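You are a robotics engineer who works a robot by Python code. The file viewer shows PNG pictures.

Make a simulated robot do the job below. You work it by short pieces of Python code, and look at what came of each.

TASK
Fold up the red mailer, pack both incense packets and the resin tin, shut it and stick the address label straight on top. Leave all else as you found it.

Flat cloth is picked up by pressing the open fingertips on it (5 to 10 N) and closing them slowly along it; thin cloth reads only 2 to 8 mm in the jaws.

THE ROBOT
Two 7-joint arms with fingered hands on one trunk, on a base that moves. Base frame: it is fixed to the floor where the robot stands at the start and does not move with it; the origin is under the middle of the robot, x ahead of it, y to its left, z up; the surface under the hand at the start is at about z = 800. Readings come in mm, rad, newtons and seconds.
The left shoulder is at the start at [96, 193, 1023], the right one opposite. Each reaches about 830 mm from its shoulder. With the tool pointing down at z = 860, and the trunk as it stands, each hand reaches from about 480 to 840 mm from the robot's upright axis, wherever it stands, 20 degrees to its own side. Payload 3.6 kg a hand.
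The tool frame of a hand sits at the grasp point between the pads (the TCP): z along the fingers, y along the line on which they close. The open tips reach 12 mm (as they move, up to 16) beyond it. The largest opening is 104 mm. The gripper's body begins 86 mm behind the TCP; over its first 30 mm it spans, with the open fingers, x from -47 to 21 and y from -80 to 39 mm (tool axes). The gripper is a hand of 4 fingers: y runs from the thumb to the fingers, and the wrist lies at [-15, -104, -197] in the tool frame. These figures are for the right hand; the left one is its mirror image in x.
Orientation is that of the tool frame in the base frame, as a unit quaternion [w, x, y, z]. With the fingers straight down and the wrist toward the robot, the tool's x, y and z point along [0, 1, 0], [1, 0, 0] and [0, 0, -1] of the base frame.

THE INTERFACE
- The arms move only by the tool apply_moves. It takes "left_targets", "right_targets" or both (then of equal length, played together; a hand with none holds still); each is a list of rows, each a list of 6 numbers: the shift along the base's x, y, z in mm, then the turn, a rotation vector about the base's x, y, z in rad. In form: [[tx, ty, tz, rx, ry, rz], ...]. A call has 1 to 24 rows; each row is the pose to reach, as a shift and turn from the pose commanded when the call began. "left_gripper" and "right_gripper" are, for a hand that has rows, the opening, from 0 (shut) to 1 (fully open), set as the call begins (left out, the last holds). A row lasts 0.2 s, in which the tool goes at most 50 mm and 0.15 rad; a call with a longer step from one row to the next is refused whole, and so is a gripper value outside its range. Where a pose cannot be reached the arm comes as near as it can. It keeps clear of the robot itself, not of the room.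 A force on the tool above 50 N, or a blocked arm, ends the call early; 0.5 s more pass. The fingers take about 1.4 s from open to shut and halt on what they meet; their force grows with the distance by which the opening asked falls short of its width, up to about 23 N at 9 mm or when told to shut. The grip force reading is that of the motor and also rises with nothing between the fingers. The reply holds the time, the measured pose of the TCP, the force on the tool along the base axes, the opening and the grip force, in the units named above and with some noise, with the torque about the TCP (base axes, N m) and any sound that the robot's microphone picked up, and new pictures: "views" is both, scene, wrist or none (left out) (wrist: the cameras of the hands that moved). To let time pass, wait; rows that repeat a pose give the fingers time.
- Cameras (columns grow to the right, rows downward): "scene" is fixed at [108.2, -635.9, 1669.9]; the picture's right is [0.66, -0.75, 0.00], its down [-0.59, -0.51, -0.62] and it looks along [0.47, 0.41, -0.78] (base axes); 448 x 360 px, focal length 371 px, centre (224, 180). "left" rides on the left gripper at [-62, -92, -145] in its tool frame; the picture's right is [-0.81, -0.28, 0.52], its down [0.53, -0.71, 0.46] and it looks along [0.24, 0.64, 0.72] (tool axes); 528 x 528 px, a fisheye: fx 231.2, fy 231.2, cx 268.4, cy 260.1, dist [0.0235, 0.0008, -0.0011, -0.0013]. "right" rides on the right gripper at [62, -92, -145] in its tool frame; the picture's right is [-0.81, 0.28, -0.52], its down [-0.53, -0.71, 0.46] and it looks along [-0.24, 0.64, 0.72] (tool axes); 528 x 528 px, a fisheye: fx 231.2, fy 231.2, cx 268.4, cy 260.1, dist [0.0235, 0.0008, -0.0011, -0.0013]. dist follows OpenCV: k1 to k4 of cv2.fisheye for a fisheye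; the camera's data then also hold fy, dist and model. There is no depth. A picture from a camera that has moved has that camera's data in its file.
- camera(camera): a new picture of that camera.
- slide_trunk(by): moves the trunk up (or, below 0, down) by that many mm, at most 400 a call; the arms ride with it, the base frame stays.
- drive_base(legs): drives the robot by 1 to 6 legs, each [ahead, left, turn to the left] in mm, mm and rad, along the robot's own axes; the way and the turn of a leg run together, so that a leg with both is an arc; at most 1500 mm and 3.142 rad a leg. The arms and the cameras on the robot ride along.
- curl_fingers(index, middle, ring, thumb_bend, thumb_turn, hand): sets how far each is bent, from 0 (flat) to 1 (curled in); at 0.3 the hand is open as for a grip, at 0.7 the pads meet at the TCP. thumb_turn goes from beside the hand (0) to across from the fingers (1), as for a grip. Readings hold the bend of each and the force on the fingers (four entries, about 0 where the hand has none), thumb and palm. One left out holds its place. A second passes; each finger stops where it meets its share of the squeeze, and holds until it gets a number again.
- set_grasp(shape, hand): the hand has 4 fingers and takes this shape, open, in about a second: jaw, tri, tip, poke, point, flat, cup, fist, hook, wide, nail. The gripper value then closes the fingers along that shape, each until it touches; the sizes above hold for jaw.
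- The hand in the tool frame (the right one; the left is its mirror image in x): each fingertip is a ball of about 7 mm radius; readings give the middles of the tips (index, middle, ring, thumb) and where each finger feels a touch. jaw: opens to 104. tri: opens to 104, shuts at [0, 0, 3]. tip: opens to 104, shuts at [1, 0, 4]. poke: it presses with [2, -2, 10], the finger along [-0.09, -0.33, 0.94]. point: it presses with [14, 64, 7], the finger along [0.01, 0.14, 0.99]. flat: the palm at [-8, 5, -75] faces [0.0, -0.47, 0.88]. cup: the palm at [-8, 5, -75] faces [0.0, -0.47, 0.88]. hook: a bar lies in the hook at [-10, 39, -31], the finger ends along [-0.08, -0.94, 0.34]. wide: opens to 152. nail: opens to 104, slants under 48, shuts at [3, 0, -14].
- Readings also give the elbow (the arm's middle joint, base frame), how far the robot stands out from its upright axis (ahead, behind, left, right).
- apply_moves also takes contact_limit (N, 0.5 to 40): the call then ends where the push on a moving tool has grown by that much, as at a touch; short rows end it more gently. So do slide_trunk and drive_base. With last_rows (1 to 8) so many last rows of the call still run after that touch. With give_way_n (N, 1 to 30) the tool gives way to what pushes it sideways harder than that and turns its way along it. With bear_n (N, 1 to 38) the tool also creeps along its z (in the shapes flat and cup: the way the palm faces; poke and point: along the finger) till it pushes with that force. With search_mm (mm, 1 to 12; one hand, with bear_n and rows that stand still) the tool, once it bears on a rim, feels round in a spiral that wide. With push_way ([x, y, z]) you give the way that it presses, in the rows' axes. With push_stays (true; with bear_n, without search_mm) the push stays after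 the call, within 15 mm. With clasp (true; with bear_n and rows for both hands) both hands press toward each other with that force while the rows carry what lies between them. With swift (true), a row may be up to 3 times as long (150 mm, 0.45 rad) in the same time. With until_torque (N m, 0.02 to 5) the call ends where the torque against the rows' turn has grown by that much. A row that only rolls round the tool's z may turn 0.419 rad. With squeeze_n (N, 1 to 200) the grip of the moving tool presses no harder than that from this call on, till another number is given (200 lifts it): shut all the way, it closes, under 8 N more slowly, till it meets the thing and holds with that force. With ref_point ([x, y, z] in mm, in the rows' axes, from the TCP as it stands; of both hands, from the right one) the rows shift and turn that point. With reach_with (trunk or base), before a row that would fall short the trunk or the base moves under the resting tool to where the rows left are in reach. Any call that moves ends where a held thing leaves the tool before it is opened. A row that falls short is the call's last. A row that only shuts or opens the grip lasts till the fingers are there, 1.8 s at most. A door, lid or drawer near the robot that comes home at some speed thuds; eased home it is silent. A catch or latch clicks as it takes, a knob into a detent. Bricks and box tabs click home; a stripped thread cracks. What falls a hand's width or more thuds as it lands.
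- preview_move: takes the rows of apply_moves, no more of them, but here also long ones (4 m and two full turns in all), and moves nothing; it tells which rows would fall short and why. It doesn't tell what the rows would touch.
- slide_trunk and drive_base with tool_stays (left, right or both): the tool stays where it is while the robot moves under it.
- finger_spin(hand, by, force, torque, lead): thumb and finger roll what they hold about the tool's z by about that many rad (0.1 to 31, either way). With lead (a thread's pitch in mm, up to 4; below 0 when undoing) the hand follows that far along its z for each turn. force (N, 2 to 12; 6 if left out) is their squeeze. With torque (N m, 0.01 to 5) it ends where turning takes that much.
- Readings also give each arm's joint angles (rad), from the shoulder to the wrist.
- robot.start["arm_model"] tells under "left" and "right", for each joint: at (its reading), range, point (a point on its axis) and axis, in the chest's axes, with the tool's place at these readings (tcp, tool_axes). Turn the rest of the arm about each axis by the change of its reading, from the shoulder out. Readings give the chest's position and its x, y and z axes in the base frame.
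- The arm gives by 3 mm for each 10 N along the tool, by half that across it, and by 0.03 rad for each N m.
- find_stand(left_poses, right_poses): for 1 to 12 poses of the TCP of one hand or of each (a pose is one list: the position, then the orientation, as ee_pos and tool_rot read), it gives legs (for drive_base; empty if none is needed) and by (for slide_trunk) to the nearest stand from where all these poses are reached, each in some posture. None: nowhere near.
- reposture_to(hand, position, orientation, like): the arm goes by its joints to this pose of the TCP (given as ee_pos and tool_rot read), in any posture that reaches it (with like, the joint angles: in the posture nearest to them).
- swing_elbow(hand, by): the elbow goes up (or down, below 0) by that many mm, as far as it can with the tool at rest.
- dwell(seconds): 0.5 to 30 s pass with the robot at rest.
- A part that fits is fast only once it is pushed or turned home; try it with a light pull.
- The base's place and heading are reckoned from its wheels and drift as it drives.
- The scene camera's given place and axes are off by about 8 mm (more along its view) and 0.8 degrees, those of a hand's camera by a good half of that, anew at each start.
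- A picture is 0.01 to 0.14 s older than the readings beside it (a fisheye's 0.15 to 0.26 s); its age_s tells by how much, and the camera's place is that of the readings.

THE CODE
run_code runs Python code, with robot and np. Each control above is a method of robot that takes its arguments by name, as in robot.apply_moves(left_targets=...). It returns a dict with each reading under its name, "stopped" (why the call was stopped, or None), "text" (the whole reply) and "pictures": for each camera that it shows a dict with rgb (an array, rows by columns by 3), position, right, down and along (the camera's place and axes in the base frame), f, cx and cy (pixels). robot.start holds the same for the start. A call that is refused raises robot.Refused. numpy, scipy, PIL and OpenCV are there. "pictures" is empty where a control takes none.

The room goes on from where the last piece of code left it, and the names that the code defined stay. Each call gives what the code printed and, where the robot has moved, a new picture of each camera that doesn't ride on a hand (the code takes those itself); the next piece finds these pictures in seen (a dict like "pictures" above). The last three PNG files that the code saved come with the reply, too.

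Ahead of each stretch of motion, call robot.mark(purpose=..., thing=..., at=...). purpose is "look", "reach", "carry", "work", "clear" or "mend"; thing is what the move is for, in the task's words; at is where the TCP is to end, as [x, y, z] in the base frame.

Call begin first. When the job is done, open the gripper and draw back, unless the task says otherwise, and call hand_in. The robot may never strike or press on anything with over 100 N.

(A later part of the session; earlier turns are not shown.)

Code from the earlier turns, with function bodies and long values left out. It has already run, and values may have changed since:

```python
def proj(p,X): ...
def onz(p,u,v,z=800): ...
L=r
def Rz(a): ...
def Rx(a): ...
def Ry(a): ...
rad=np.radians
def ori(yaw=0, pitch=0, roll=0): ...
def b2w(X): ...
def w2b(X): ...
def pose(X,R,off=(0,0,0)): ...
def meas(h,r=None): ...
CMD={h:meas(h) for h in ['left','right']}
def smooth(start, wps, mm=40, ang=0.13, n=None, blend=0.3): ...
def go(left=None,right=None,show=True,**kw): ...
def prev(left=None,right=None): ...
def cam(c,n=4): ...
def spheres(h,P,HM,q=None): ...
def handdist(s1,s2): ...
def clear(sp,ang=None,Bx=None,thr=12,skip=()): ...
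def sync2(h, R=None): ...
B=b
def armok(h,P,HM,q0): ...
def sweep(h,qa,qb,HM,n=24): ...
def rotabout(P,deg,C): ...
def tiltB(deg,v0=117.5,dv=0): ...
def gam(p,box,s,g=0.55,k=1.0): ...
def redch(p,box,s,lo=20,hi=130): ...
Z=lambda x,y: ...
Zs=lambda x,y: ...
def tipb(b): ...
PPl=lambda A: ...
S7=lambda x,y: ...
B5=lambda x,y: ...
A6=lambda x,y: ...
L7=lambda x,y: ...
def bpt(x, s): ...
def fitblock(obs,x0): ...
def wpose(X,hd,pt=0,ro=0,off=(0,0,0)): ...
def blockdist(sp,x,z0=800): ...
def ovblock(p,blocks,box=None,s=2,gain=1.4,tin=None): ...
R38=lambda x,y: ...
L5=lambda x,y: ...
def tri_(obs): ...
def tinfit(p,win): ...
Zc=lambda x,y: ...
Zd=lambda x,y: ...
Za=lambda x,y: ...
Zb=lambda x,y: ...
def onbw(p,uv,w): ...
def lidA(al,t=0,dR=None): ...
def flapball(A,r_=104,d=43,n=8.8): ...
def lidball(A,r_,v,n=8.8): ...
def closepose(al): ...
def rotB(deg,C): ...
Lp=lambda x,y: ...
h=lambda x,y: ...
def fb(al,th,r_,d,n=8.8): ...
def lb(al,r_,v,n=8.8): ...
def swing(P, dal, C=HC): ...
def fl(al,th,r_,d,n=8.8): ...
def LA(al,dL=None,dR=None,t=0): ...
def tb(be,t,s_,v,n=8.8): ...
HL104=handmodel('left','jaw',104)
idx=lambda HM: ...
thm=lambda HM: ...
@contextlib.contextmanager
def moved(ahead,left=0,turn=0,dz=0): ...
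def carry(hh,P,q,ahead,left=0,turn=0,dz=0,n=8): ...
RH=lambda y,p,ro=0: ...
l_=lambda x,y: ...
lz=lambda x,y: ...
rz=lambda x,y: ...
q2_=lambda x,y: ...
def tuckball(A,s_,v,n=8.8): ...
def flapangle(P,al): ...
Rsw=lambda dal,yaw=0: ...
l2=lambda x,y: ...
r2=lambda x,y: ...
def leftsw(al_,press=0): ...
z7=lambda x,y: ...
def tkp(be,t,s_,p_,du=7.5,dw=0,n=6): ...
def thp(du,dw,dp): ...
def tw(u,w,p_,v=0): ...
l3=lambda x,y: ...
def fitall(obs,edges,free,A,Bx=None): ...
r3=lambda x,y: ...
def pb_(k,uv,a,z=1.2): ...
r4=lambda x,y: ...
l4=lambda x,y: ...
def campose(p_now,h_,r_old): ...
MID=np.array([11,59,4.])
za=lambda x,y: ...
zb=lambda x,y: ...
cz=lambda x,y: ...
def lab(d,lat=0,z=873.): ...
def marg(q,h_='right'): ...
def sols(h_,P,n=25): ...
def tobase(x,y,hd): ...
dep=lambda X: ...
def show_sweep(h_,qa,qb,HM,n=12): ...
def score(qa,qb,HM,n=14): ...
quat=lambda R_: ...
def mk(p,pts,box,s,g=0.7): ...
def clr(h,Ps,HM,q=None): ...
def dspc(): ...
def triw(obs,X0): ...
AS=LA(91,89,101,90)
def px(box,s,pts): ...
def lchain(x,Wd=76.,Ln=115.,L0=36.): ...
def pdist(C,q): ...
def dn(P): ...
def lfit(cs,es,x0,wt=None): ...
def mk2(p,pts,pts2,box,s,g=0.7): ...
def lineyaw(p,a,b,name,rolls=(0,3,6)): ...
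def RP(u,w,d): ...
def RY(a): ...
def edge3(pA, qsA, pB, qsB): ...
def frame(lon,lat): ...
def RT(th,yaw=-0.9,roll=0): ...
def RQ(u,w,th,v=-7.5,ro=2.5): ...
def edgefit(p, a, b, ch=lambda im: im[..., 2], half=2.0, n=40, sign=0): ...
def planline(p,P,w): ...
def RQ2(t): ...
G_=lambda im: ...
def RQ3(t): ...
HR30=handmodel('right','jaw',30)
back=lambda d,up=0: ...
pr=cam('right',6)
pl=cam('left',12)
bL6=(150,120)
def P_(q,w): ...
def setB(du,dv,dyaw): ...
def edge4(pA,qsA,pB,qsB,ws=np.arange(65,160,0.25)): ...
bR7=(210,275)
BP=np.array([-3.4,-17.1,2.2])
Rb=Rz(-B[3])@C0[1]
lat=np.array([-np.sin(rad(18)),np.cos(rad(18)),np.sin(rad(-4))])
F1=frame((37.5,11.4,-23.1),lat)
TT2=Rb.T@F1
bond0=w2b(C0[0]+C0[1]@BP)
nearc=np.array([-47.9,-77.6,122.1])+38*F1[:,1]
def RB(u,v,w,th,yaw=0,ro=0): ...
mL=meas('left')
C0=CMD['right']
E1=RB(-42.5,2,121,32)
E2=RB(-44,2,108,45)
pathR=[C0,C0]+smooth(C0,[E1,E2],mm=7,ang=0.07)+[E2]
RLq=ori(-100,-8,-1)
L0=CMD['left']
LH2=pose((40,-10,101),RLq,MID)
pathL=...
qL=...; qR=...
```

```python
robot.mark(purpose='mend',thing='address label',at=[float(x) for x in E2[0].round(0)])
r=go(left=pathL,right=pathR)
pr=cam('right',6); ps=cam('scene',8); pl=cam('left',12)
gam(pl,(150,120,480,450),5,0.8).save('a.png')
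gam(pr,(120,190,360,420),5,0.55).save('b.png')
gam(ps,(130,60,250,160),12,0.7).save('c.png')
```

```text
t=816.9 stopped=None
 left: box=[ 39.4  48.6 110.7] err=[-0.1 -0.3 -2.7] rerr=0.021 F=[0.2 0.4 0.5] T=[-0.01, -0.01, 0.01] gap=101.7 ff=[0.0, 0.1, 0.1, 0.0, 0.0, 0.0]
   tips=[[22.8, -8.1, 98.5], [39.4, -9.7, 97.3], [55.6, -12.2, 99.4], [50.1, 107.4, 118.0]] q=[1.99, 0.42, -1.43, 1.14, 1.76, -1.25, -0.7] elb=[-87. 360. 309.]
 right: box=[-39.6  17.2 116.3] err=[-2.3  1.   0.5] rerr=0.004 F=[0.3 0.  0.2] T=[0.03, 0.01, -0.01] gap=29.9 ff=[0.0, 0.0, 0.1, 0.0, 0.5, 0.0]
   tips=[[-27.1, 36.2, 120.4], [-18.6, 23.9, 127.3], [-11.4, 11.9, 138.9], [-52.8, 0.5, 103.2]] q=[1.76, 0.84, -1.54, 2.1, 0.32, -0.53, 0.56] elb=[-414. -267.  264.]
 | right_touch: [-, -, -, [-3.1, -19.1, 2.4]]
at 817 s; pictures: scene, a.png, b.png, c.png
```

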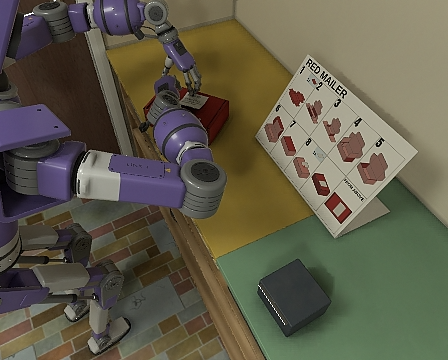

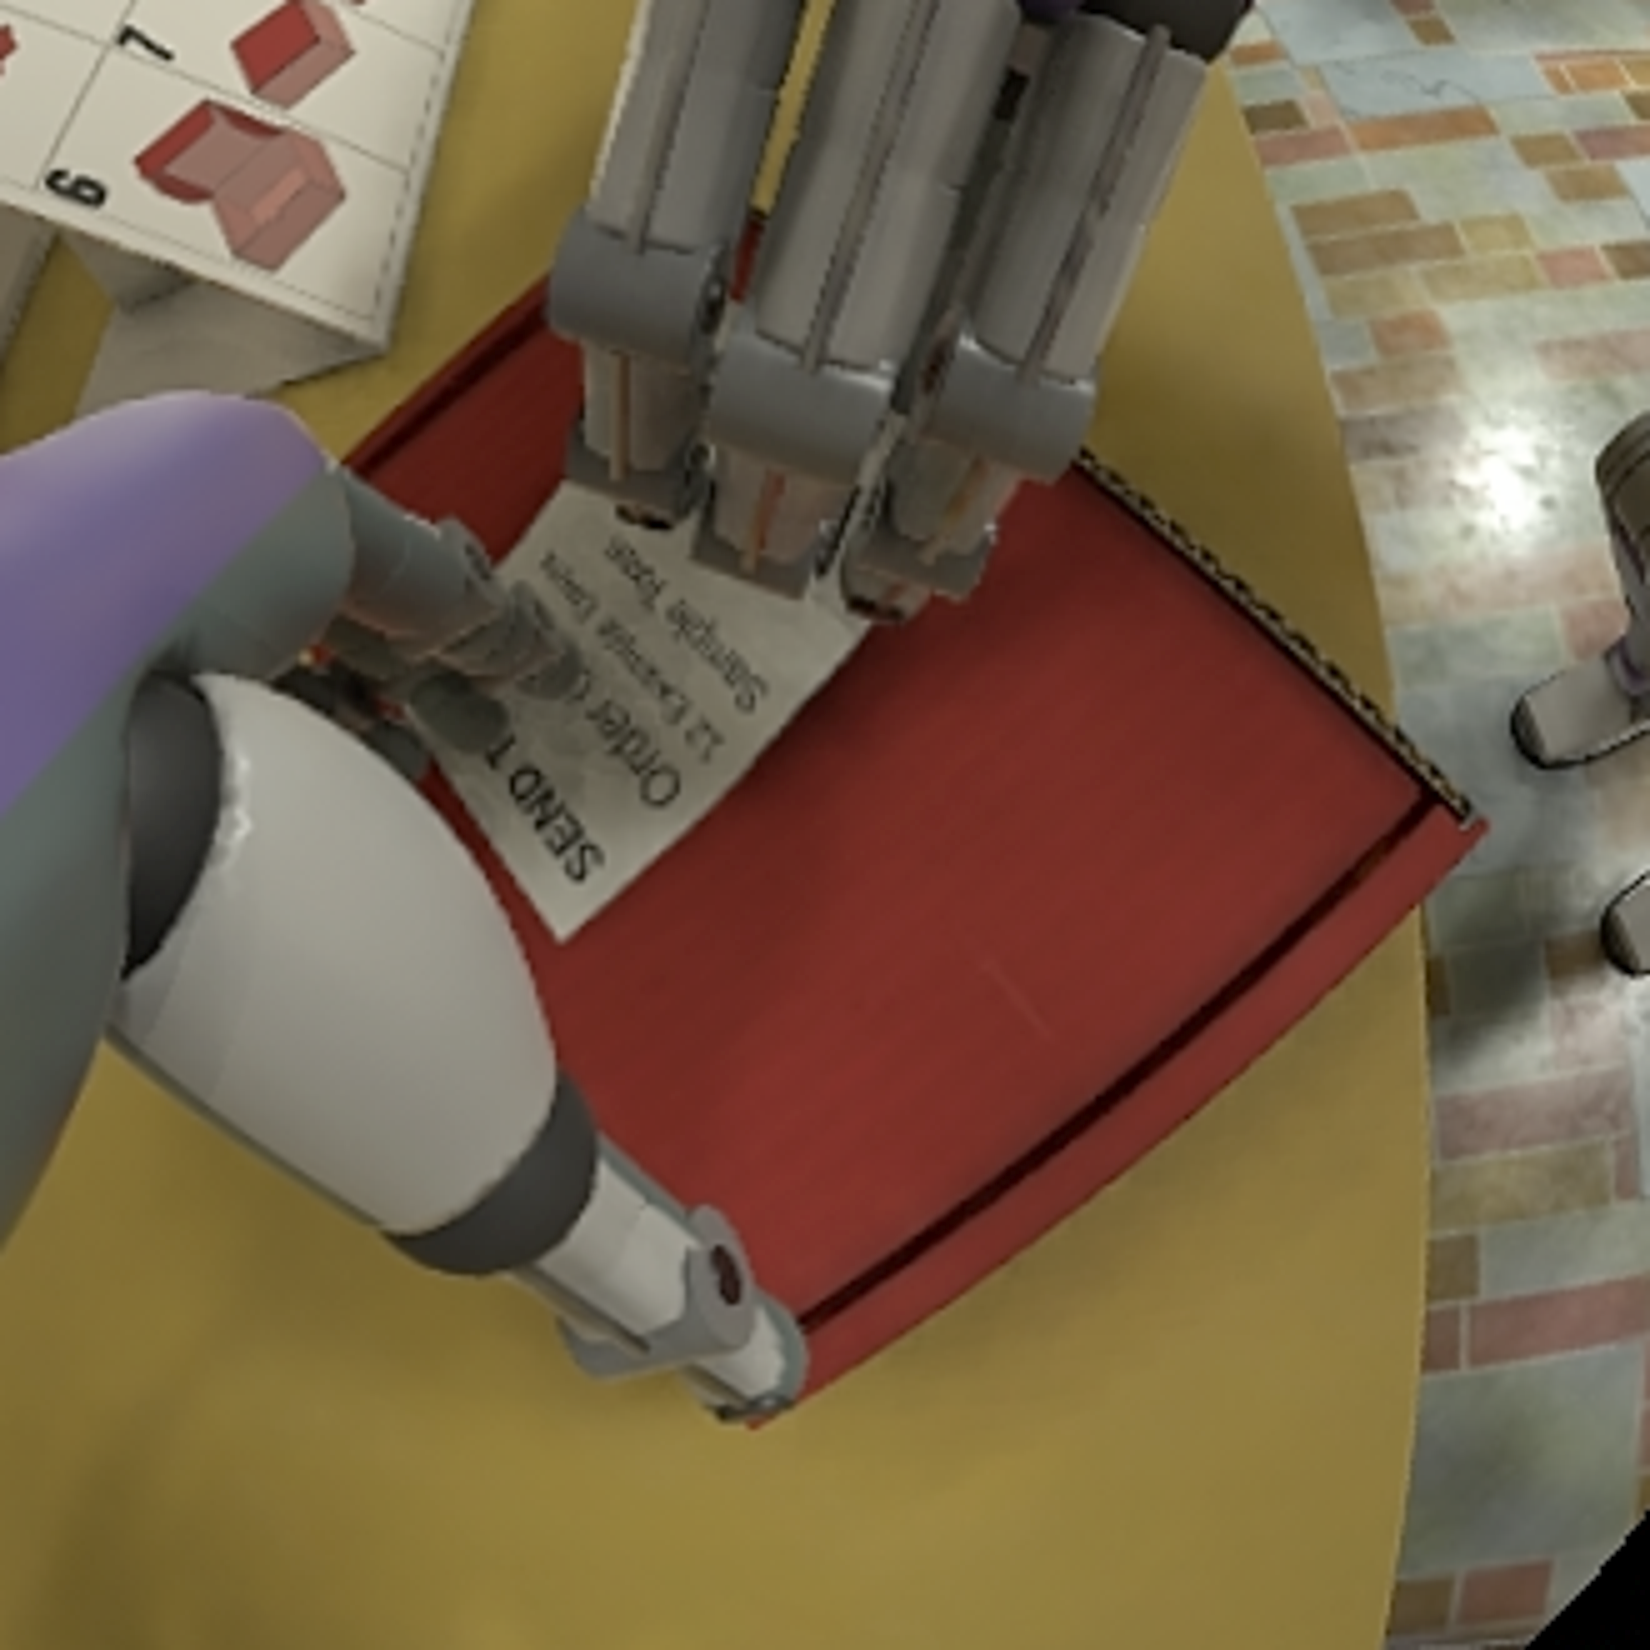

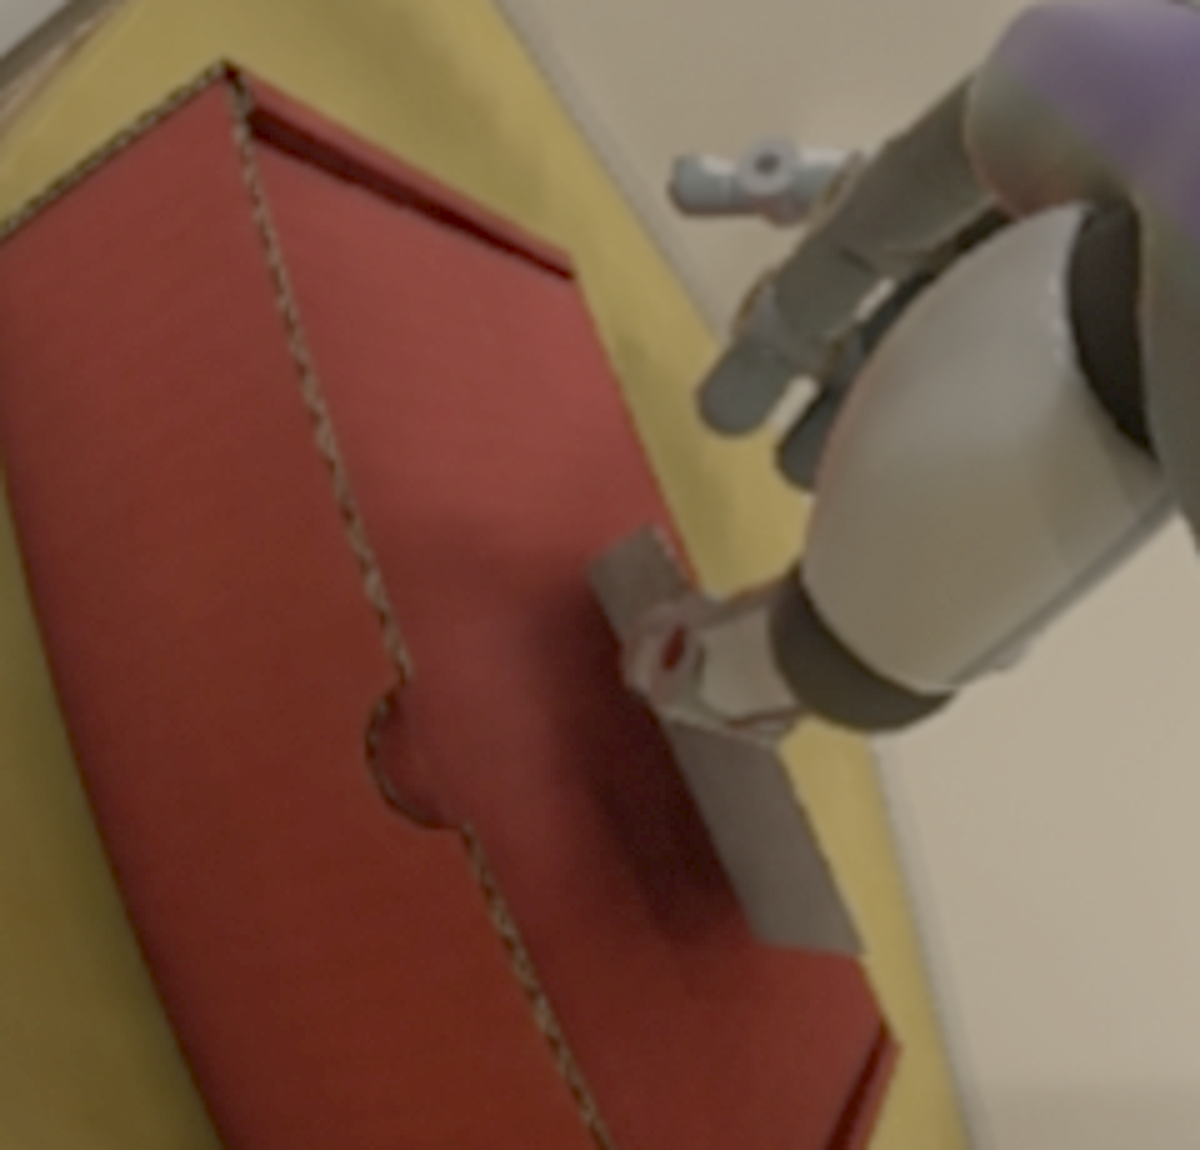

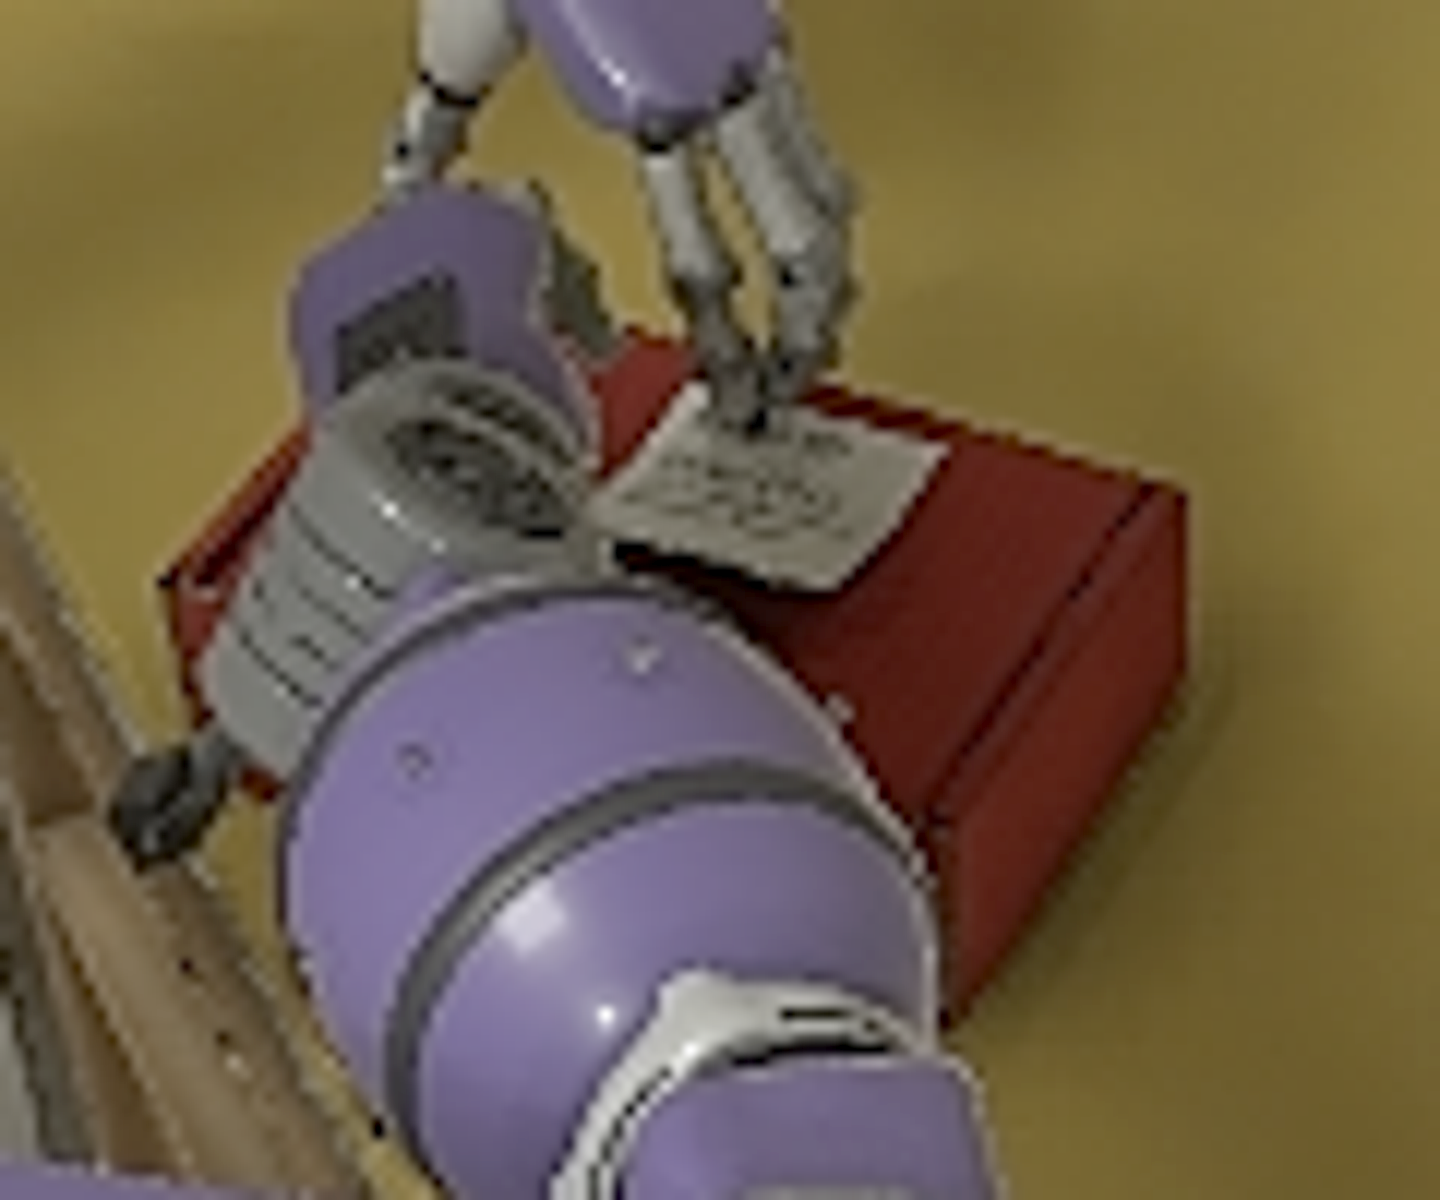

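```python
pl=cam('left',16); ps=cam('scene',16)
print('label far',planline(pl,edgefit(pl,*px(bL6,5,[(445,780),(555,932)]),ch=G_,half=2),74.5))
print('label left',planline(pl,edgefit(pl,*px(bL6,5,[(575,932),(690,828)]),ch=G_,half=2),75))
print('FL',P_((563,945),74.5))
print('box front',planline(pl,edgefit(pl,*px(bL6,5,[(1100,458),(1460,795)]),ch=G_,half=2.5),73))
print('box left',planline(pl,edgefit(pl,*px(bL6,5,[(830,1375),(1400,920)]),ch=G_,half=6),76))
print('box right',planline(pl,edgefit(pl,*px(bL6,5,[(350,450),(540,287)]),ch=G_,half=2.5),75))
for nm,a,b in [('text4',(765,705),(612,545)),('text3',(720,752),(545,555)),('send',(598,872),(500,745))]:
    lineyaw(pl,*px(bL6,5,[a,b]),nm,(-2,0,2))
bS4=(130,60)
print('scene far',planline(ps,edgefit(ps,*px(bS4,12,[(810,412),(935,444)]),half=1.5),74), 'FR',w2b(onz(ps,*px(bS4,12,[(952,447)])[0],874)).round(1),'FL',w2b(onz(ps,*px(bS4,12,[(692,382)])[0],874)).round(1))
print('scene back',planline(ps,edgefit(ps,*px(bS4,12,[(850,388),(1130,472)]),ch=lambda im:im[...,1]-im[...,0]*0.3,half=1.5),74))
print('NR',tri_([(ps,px(bS4,12,[(740,580)])[0]),(pr,px((120,190),5,[(868,957)])[0])]))
```

```text
label far (array([57.8,  2.4]), 2.94, 0.13)
label left (array([38.8, 24.8]), 2.78, 0.06)
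FL [56.4 25.9 74.5]
box front (array([-73.6,  66.3]), -0.11, 0.61)
box left (array([  1.7, 115.4]), 0.23, 0.2)
box right (array([   6.5, -116.1]), 0.07, 0.17)
text4 [-1.   -0.05  0.01] [3.0, 3.0, 3.0]
text3 [-1.   -0.05 -0.06] [2.8, 2.9, 3.0]
send [-0.97 -0.07 -0.21] [3.7, 4.1, 4.5]
scene far (array([ 60.4, -28.3]), 5.11, 0.98) FR [ 62.8 -51.4  74. ] FL [57.5 25.9 74. ]
scene back (array([ 73.3, -57.7]), 0.68, 0.87)
NR (array([-56. , -52.5, 111.8]), np.float64(1.5))
at 817 s; pictures: none, as the robot has not moved
```

```python
C0=CMD['right']; E3=RB(-42,3.3,102,52,-3.1)
RLr=ori(-108,-7.5,0); LH3=pose((42,-11,92),RLr,MID)
pathR=smooth(C0,[E3],n=5)+[E3]; pathL=smooth(CMD['left'],[LH3],n=5)+[LH3]
qR,_,_,_=armok('right',E3,HR30,np.array(L['right_joint angles'])); sr=spheres('right',E3,HR30,qR)
for P in (LH3,pose((42,-11,81),RLr,MID)):
    qL,e2,dh,dw=armok('left',P,HL104,np.array(L['left_joint angles'])); print(handdist(sr,spheres('left',P,HL104,qL)),round(e2),round(dh),round(dw),qL.round(1))
print(clear(sr,AS,thr=15),qR.round(1)); prev(left=pathL,right=pathR)
r=go(left=pathL,right=pathR)
pr=cam('right',6); ps=cam('scene',12); pl=cam('left',16)
gam(pl,(150,120,480,450),5,0.8).save('a.png')
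gam(pr,(120,190,360,420),5,0.55).save('b.png')
gam(ps,(130,60,250,160),12,0.7).save('c.png')
```

```text
(15, 'ring', 'index') 0 208 260 [ 2.   0.4 -1.4  1.   1.8 -1.3 -0.9]
(15, 'ring', 'index') 0 207 261 [ 2.   0.4 -1.4  1.   1.8 -1.3 -0.9]
 [ 1.9  0.8 -1.6  2.1  0.5 -0.6  0.6]
every row is in reach
left fingertips at the last pose, as now bent (base frame): [[765.0, 89.0, 887.0], [782.0, 89.0, 886.0], [798.0, 88.0, 889.0], [772.0, 206.0, 906.0]]
right fingertips at the last pose, as now bent (base frame): [[705.0, 114.0, 912.0], [718.0, 105.0, 918.0], [729.0, 96.0, 928.0], [688.0, 72.0, 897.0]]
t=818.5 stopped=None
 left: box=[50.2 47.7 98.1] err=[ 0.7  0.2 -5.6] rerr=0.025 F=[-0.3  0.4  1. ] T=[-0.03, -0.01, 0.04] gap=101.7 ff=[0.1, 0.0, 0.0, 0.0, 0.1, 0.0]
   tips=[[26.0, -6.2, 86.0], [42.2, -10.2, 85.2], [57.8, -14.9, 87.7], [69.0, 104.5, 105.2]] q=[1.97, 0.37, -1.4, 1.02, 1.79, -1.3, -0.92] elb=[-90. 340. 302.]
 right: box=[-36.9  18.9 108.3] err=[-3.4  1.8 -0.6] rerr=0.002 F=[-0.2 -0.3 -0.1] T=[0.0, -0.03, 0.01] gap=30.7 ff=[0.0, 0.0, 0.0, 0.0, 0.6, 0.0]
   tips=[[-23.1, 37.2, 110.7], [-14.5, 24.4, 116.6], [-6.5, 12.0, 127.3], [-51.8, 2.8, 97.5]] q=[1.85, 0.79, -1.58, 2.07, 0.5, -0.62, 0.55] elb=[-397. -259.  276.]
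 | right_touch: [-, -, -, [-3.4, -18.8, 0.3]]
at 819 s; pictures: scene, a.png, b.png, c.png
```

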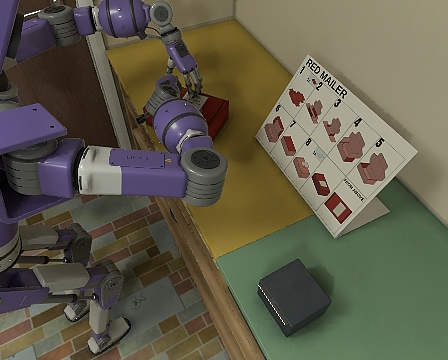

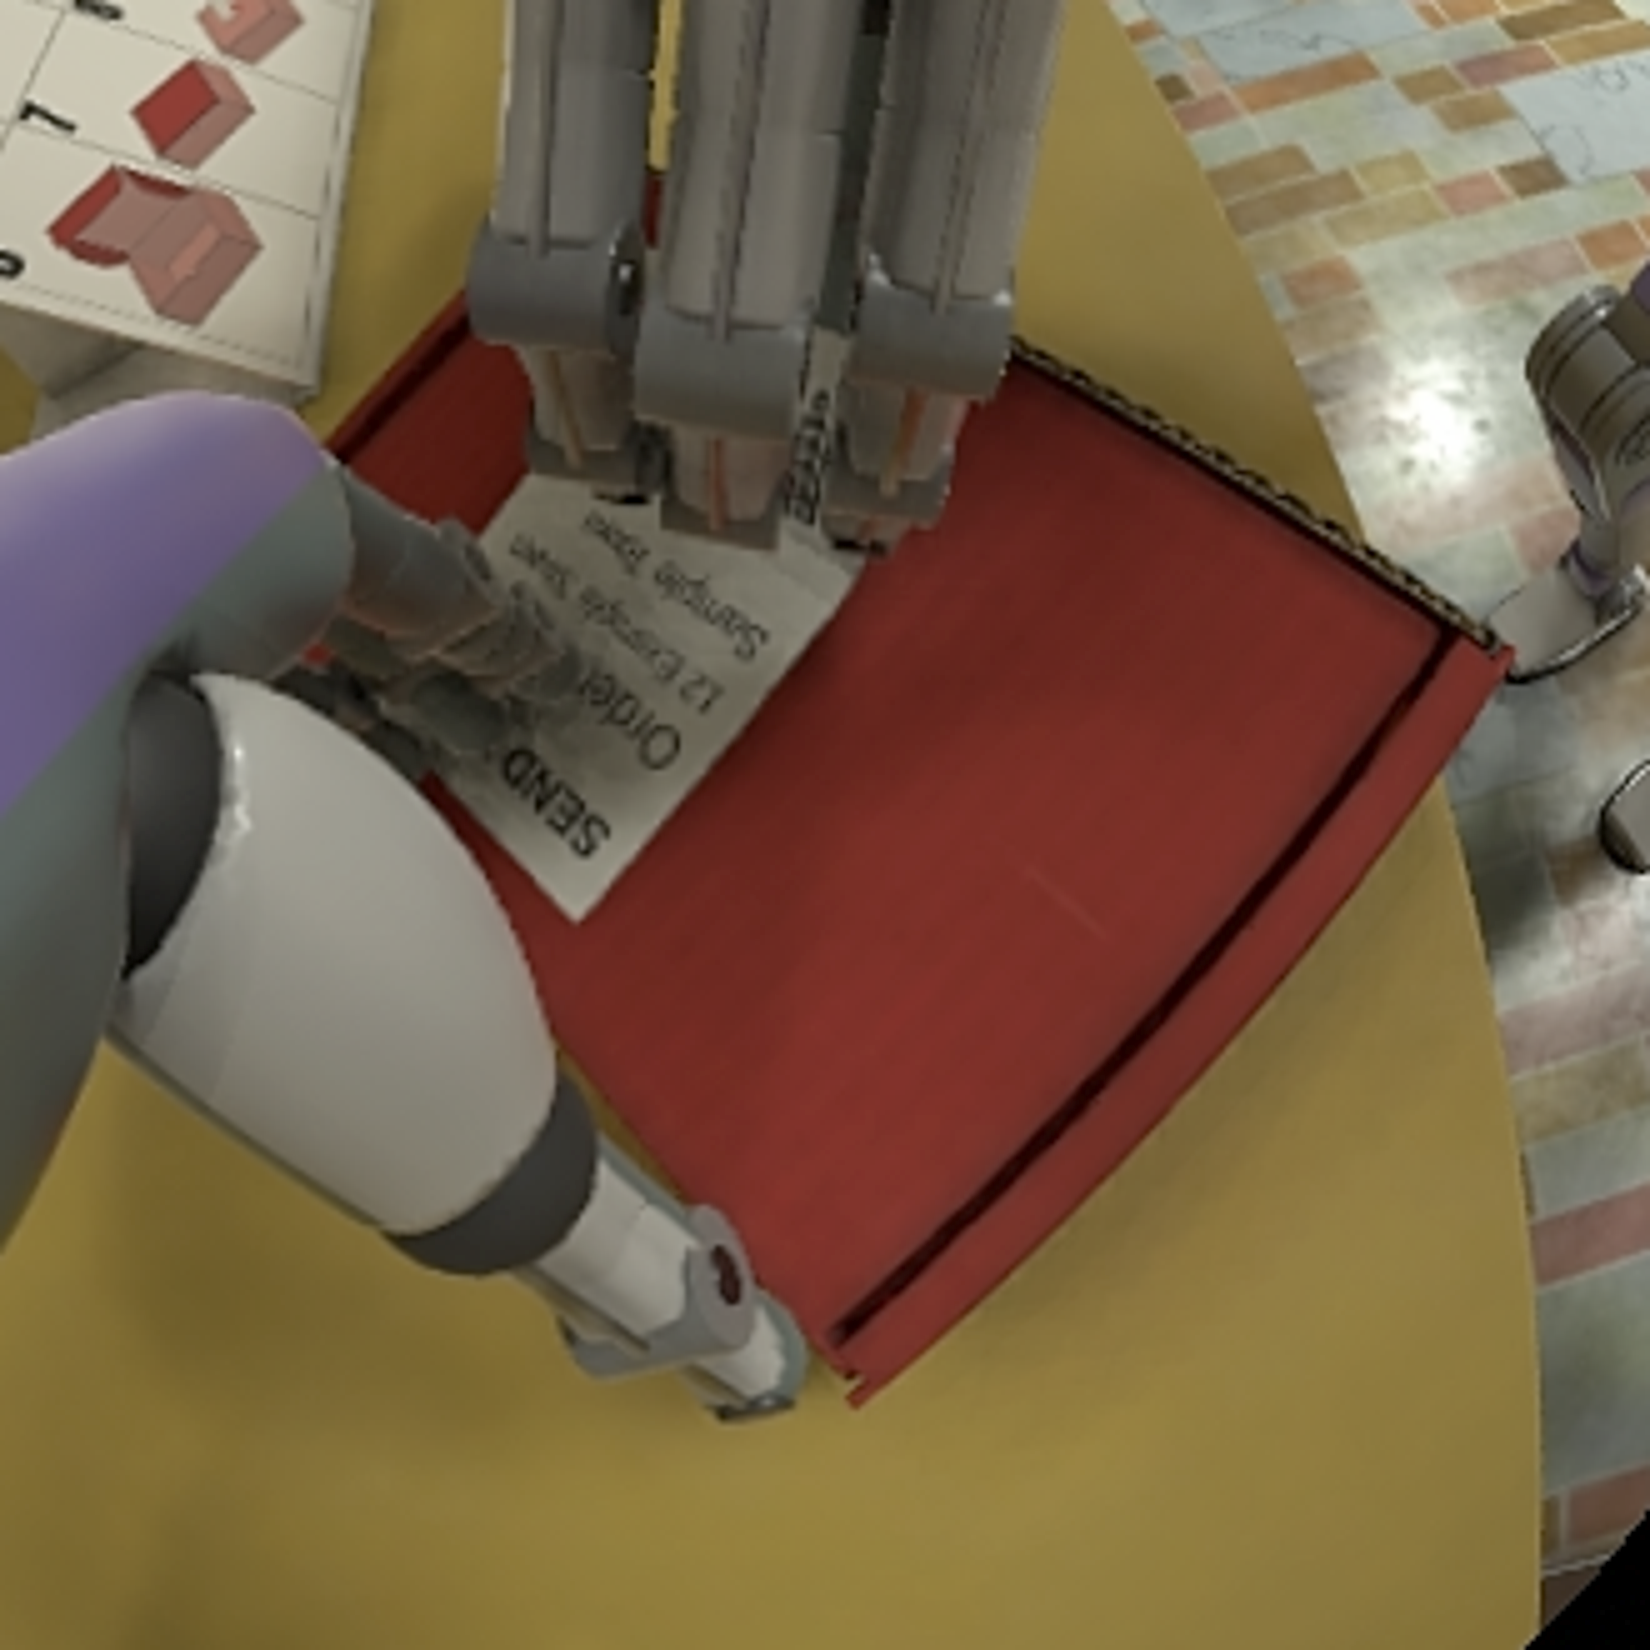

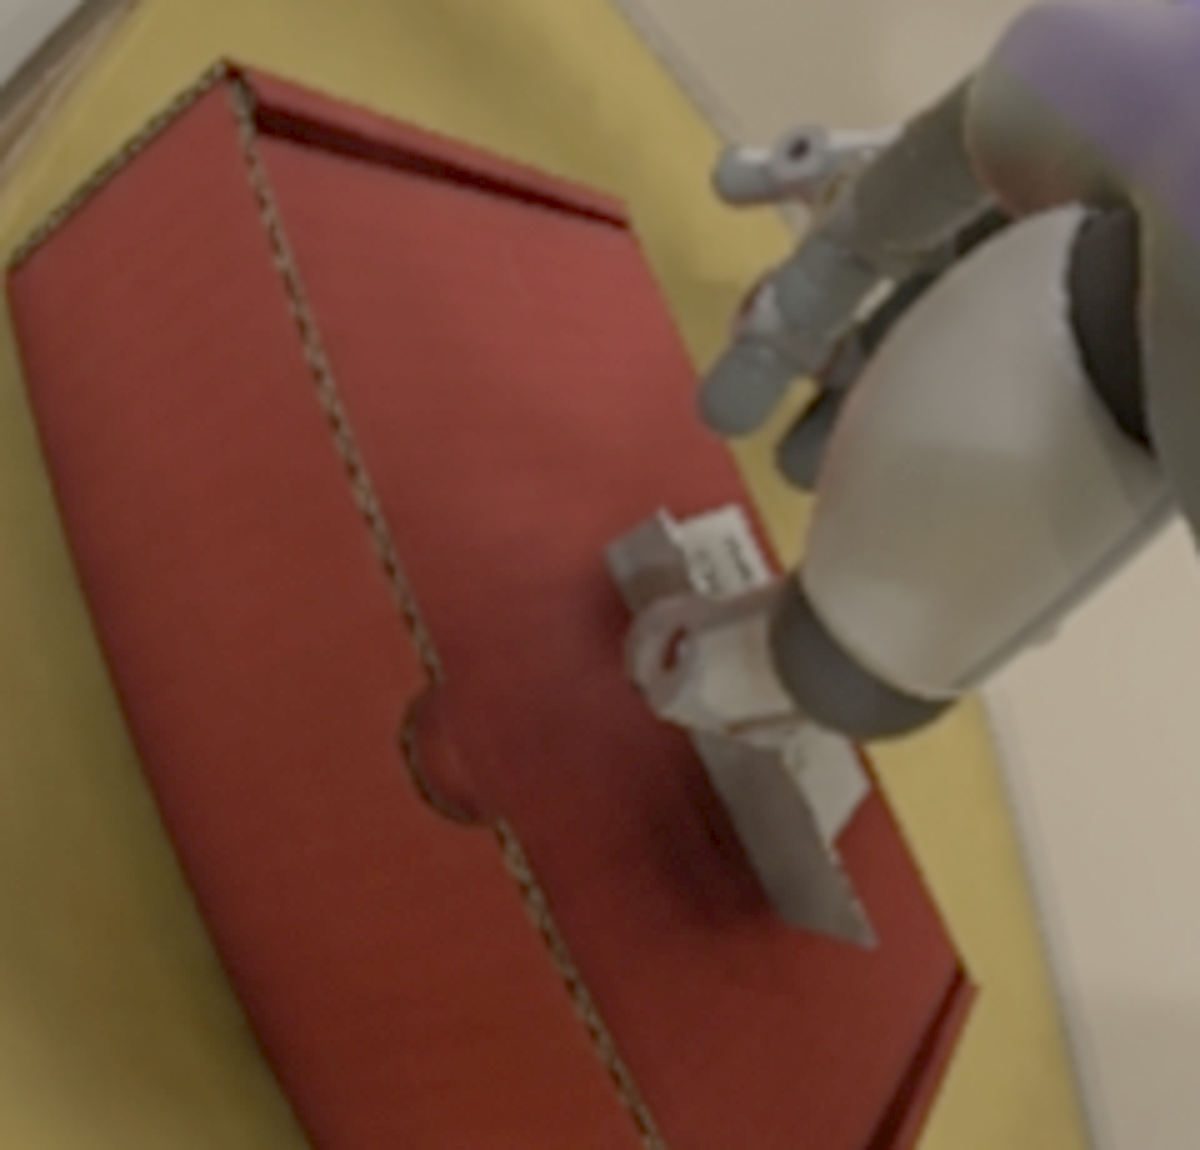

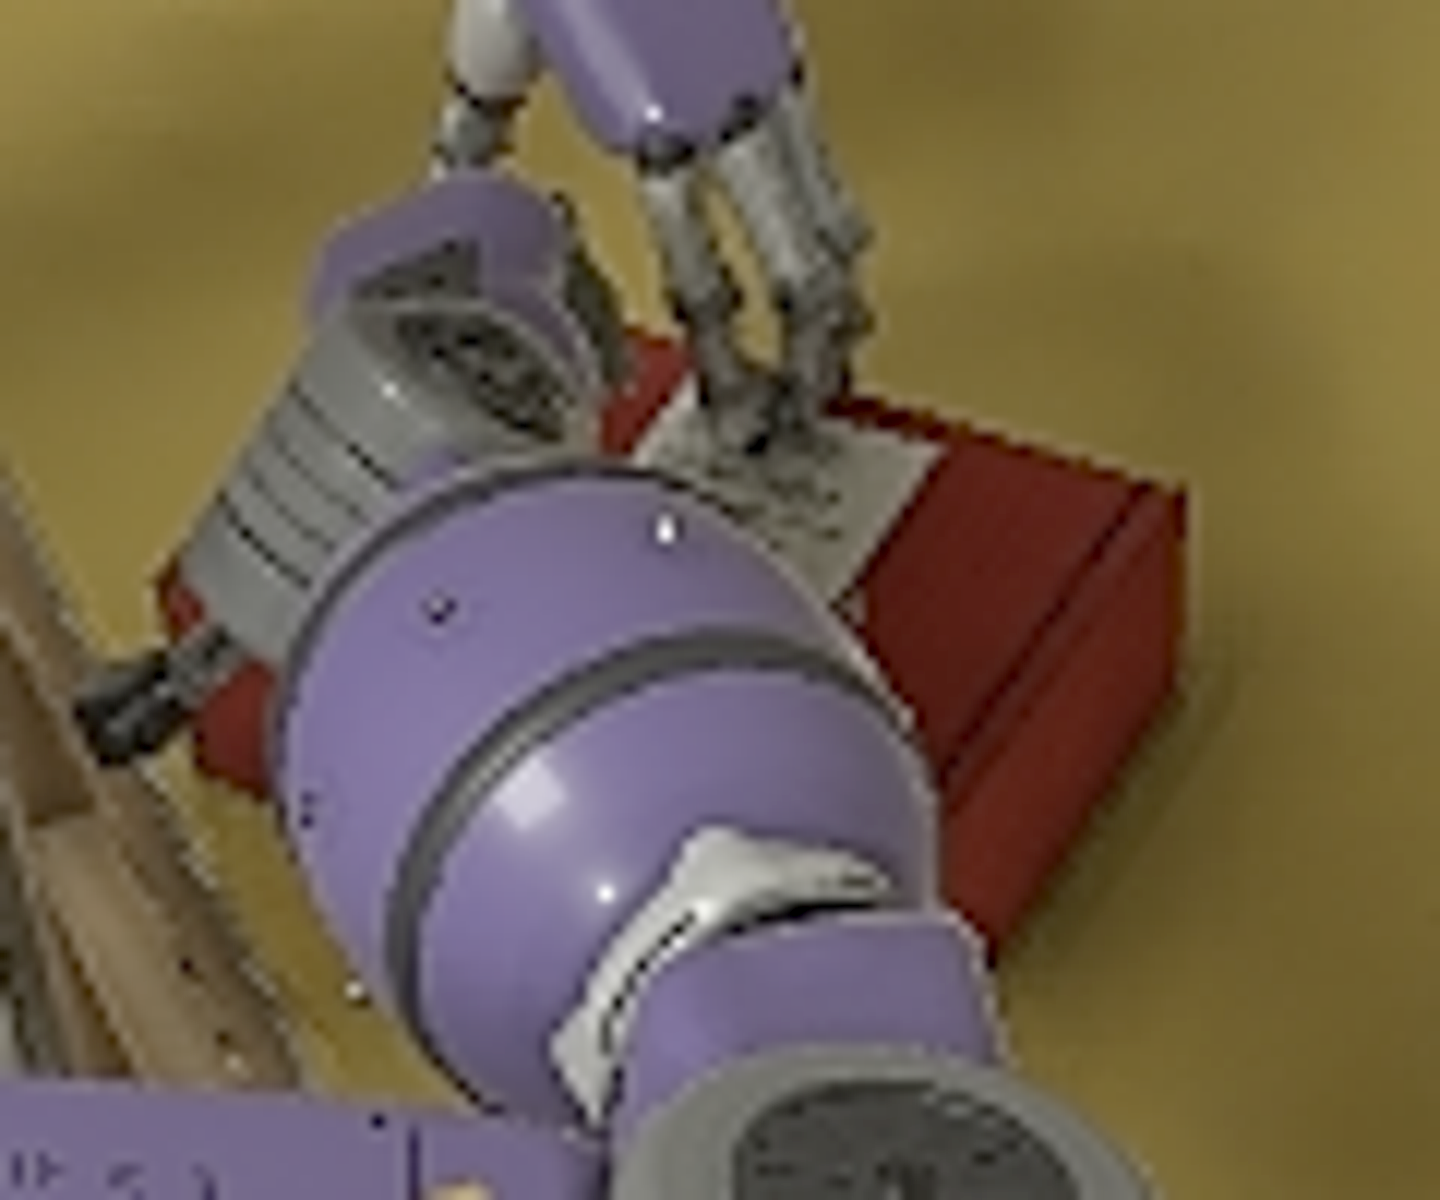

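```python
print('label far',planline(pl,edgefit(pl,*px(bL6,5,[(450,790),(568,912)]),ch=G_,half=2),74.5))
print('label left',planline(pl,edgefit(pl,*px(bL6,5,[(588,912),(720,755)]),ch=G_,half=2),74.5))
print('FL',P_((579,925),74.5))
print('box front',planline(pl,edgefit(pl,*px(bL6,5,[(1030,343),(1480,615)]),ch=G_,half=2.5),73))
print('box right',planline(pl,edgefit(pl,*px(bL6,5,[(335,428),(460,300)]),ch=G_,half=2.5),75))
print('box corners',P_((1517,652),76),P_((857,1410),76))
for nm,a,b in [('text4',(765,648),(588,518)),('text3',(718,705),(512,540))]:
    lineyaw(pl,*px(bL6,5,[a,b]),nm,(-2,0,2))
print('FR',w2b(onz(ps,*px(bS4,12,[(950,452)])[0],874)).round(1))
bR8=(120,190)
for nm,q in [('FL',(738,505)),('FR',(870,785))]: print('R',nm,w2b(onz(pr,*px(bR8,5,[q])[0],874.5)).round(1))
print('R hinge',[w2b(onz(pr,*px(bR8,5,[q])[0],800+w)).round(1).tolist() for q in [(603,550),(790,925)] for w in (73,76,80)])
```

```text
label far (array([56.7,  5.5]), 2.5, 0.09)
label left (array([35.3, 25.4]), 2.63, 0.12)
FL [55.6 26.7 74.5]
box front (array([-74.8,  64.6]), 0.16, 0.7)
box right (array([   0.4, -114.8]), -0.38, 0.15)
box corners [-73.6 116.7  76. ] [ 72.9 116.7  76. ]
text4 [-0.99 -0.04  0.1 ] [2.5, 2.3, 2.1]
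text3 [-1.   -0.04  0.03] [2.4, 2.3, 2.3]
FR [ 60.6 -51.9  74. ]
R FL [53.  26.4 74.5]
R FR [ 56.5 -49.2  74.5]
R hinge [[-17.1, 23.5, 73.0], [-22.8, 22.9, 76.0], [-30.4, 22.1, 80.0], [-10.3, -56.8, 73.0], [-16.2, -55.0, 76.0], [-24.0, -52.6, 80.0]]
at 819 s; pictures: none, as the robot has not moved
```

```python
C0=CMD['right']; E4=RB(-40.5,5.8,102.5,52,-5)
r=go(right=smooth(C0,[E4],n=3)+[E4,E4])
pr=cam('right',6); ps=cam('scene',12); pl=cam('left',16)
def labmeas():
    print('label far',planline(pl,edgefit(pl,*px(bL6,5,[(450,790),(568,912)]),ch=G_,half=4),74.5))
    print('label left',planline(pl,edgefit(pl,*px(bL6,5,[(598,900),(720,755)]),ch=G_,half=4),74.5))
    print('box front',planline(pl,edgefit(pl,*px(bL6,5,[(1030,343),(1480,615)]),ch=G_,half=2.5),73))
    print('box right',planline(pl,edgefit(pl,*px(bL6,5,[(335,428),(460,300)]),ch=G_,half=2.5),75))
labmeas()
gam(pl,(150,120,480,450),5,0.8).save('a.png')
```

```text
t=819.7 stopped=None
 left: box=[50.2 47.8 98.3] err=[ 0.8  0.3 -5.4] rerr=0.025 F=[ 1.  -0.6 -0.5] T=[0.01, 0.02, 0.0] gap=101.7 ff=[0.1, 0.0, 0.0, 0.0, 0.0, 0.0]
   tips=[[26.1, -6.1, 86.2], [42.2, -10.1, 85.4], [57.9, -14.8, 87.9], [69.1, 104.6, 105.4]] q=[1.97, 0.37, -1.4, 1.02, 1.79, -1.3, -0.92] elb=[-93. 341. 305.]
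 right: box=[-34.5  20.6 109.9] err=[-2.9  1.3  0.5] rerr=0.004 F=[-0.1 -0.9  0.9] T=[0.0, -0.01, -0.03] gap=33.0 ff=[0.1, 0.1, 0.0, 0.0, 0.6, 0.1]
   tips=[[-20.1, 38.4, 112.3], [-11.9, 25.4, 118.2], [-4.3, 12.7, 128.8], [-50.1, 4.1, 98.1]] q=[1.83, 0.78, -1.56, 2.08, 0.46, -0.68, 0.59] elb=[-392. -257.  269.]
 | left_mean force: [0.0, -0.12, -0.32]
 | right_mean force: [0.46, -0.53, 0.39]
 | right_touch: [-, -, -, [-3.9, -19.1, 1.3]]
label far (array([56.2,  5.6]), 2.17, 0.06)
label left (array([33.8, 26.7]), 2.12, 0.13)
box front (array([-74.8,  64.7]), -0.06, 0.81)
box right (array([   0.6, -113.3]), 0.16, 0.43)
at 820 s; pictures: scene, a.png
```

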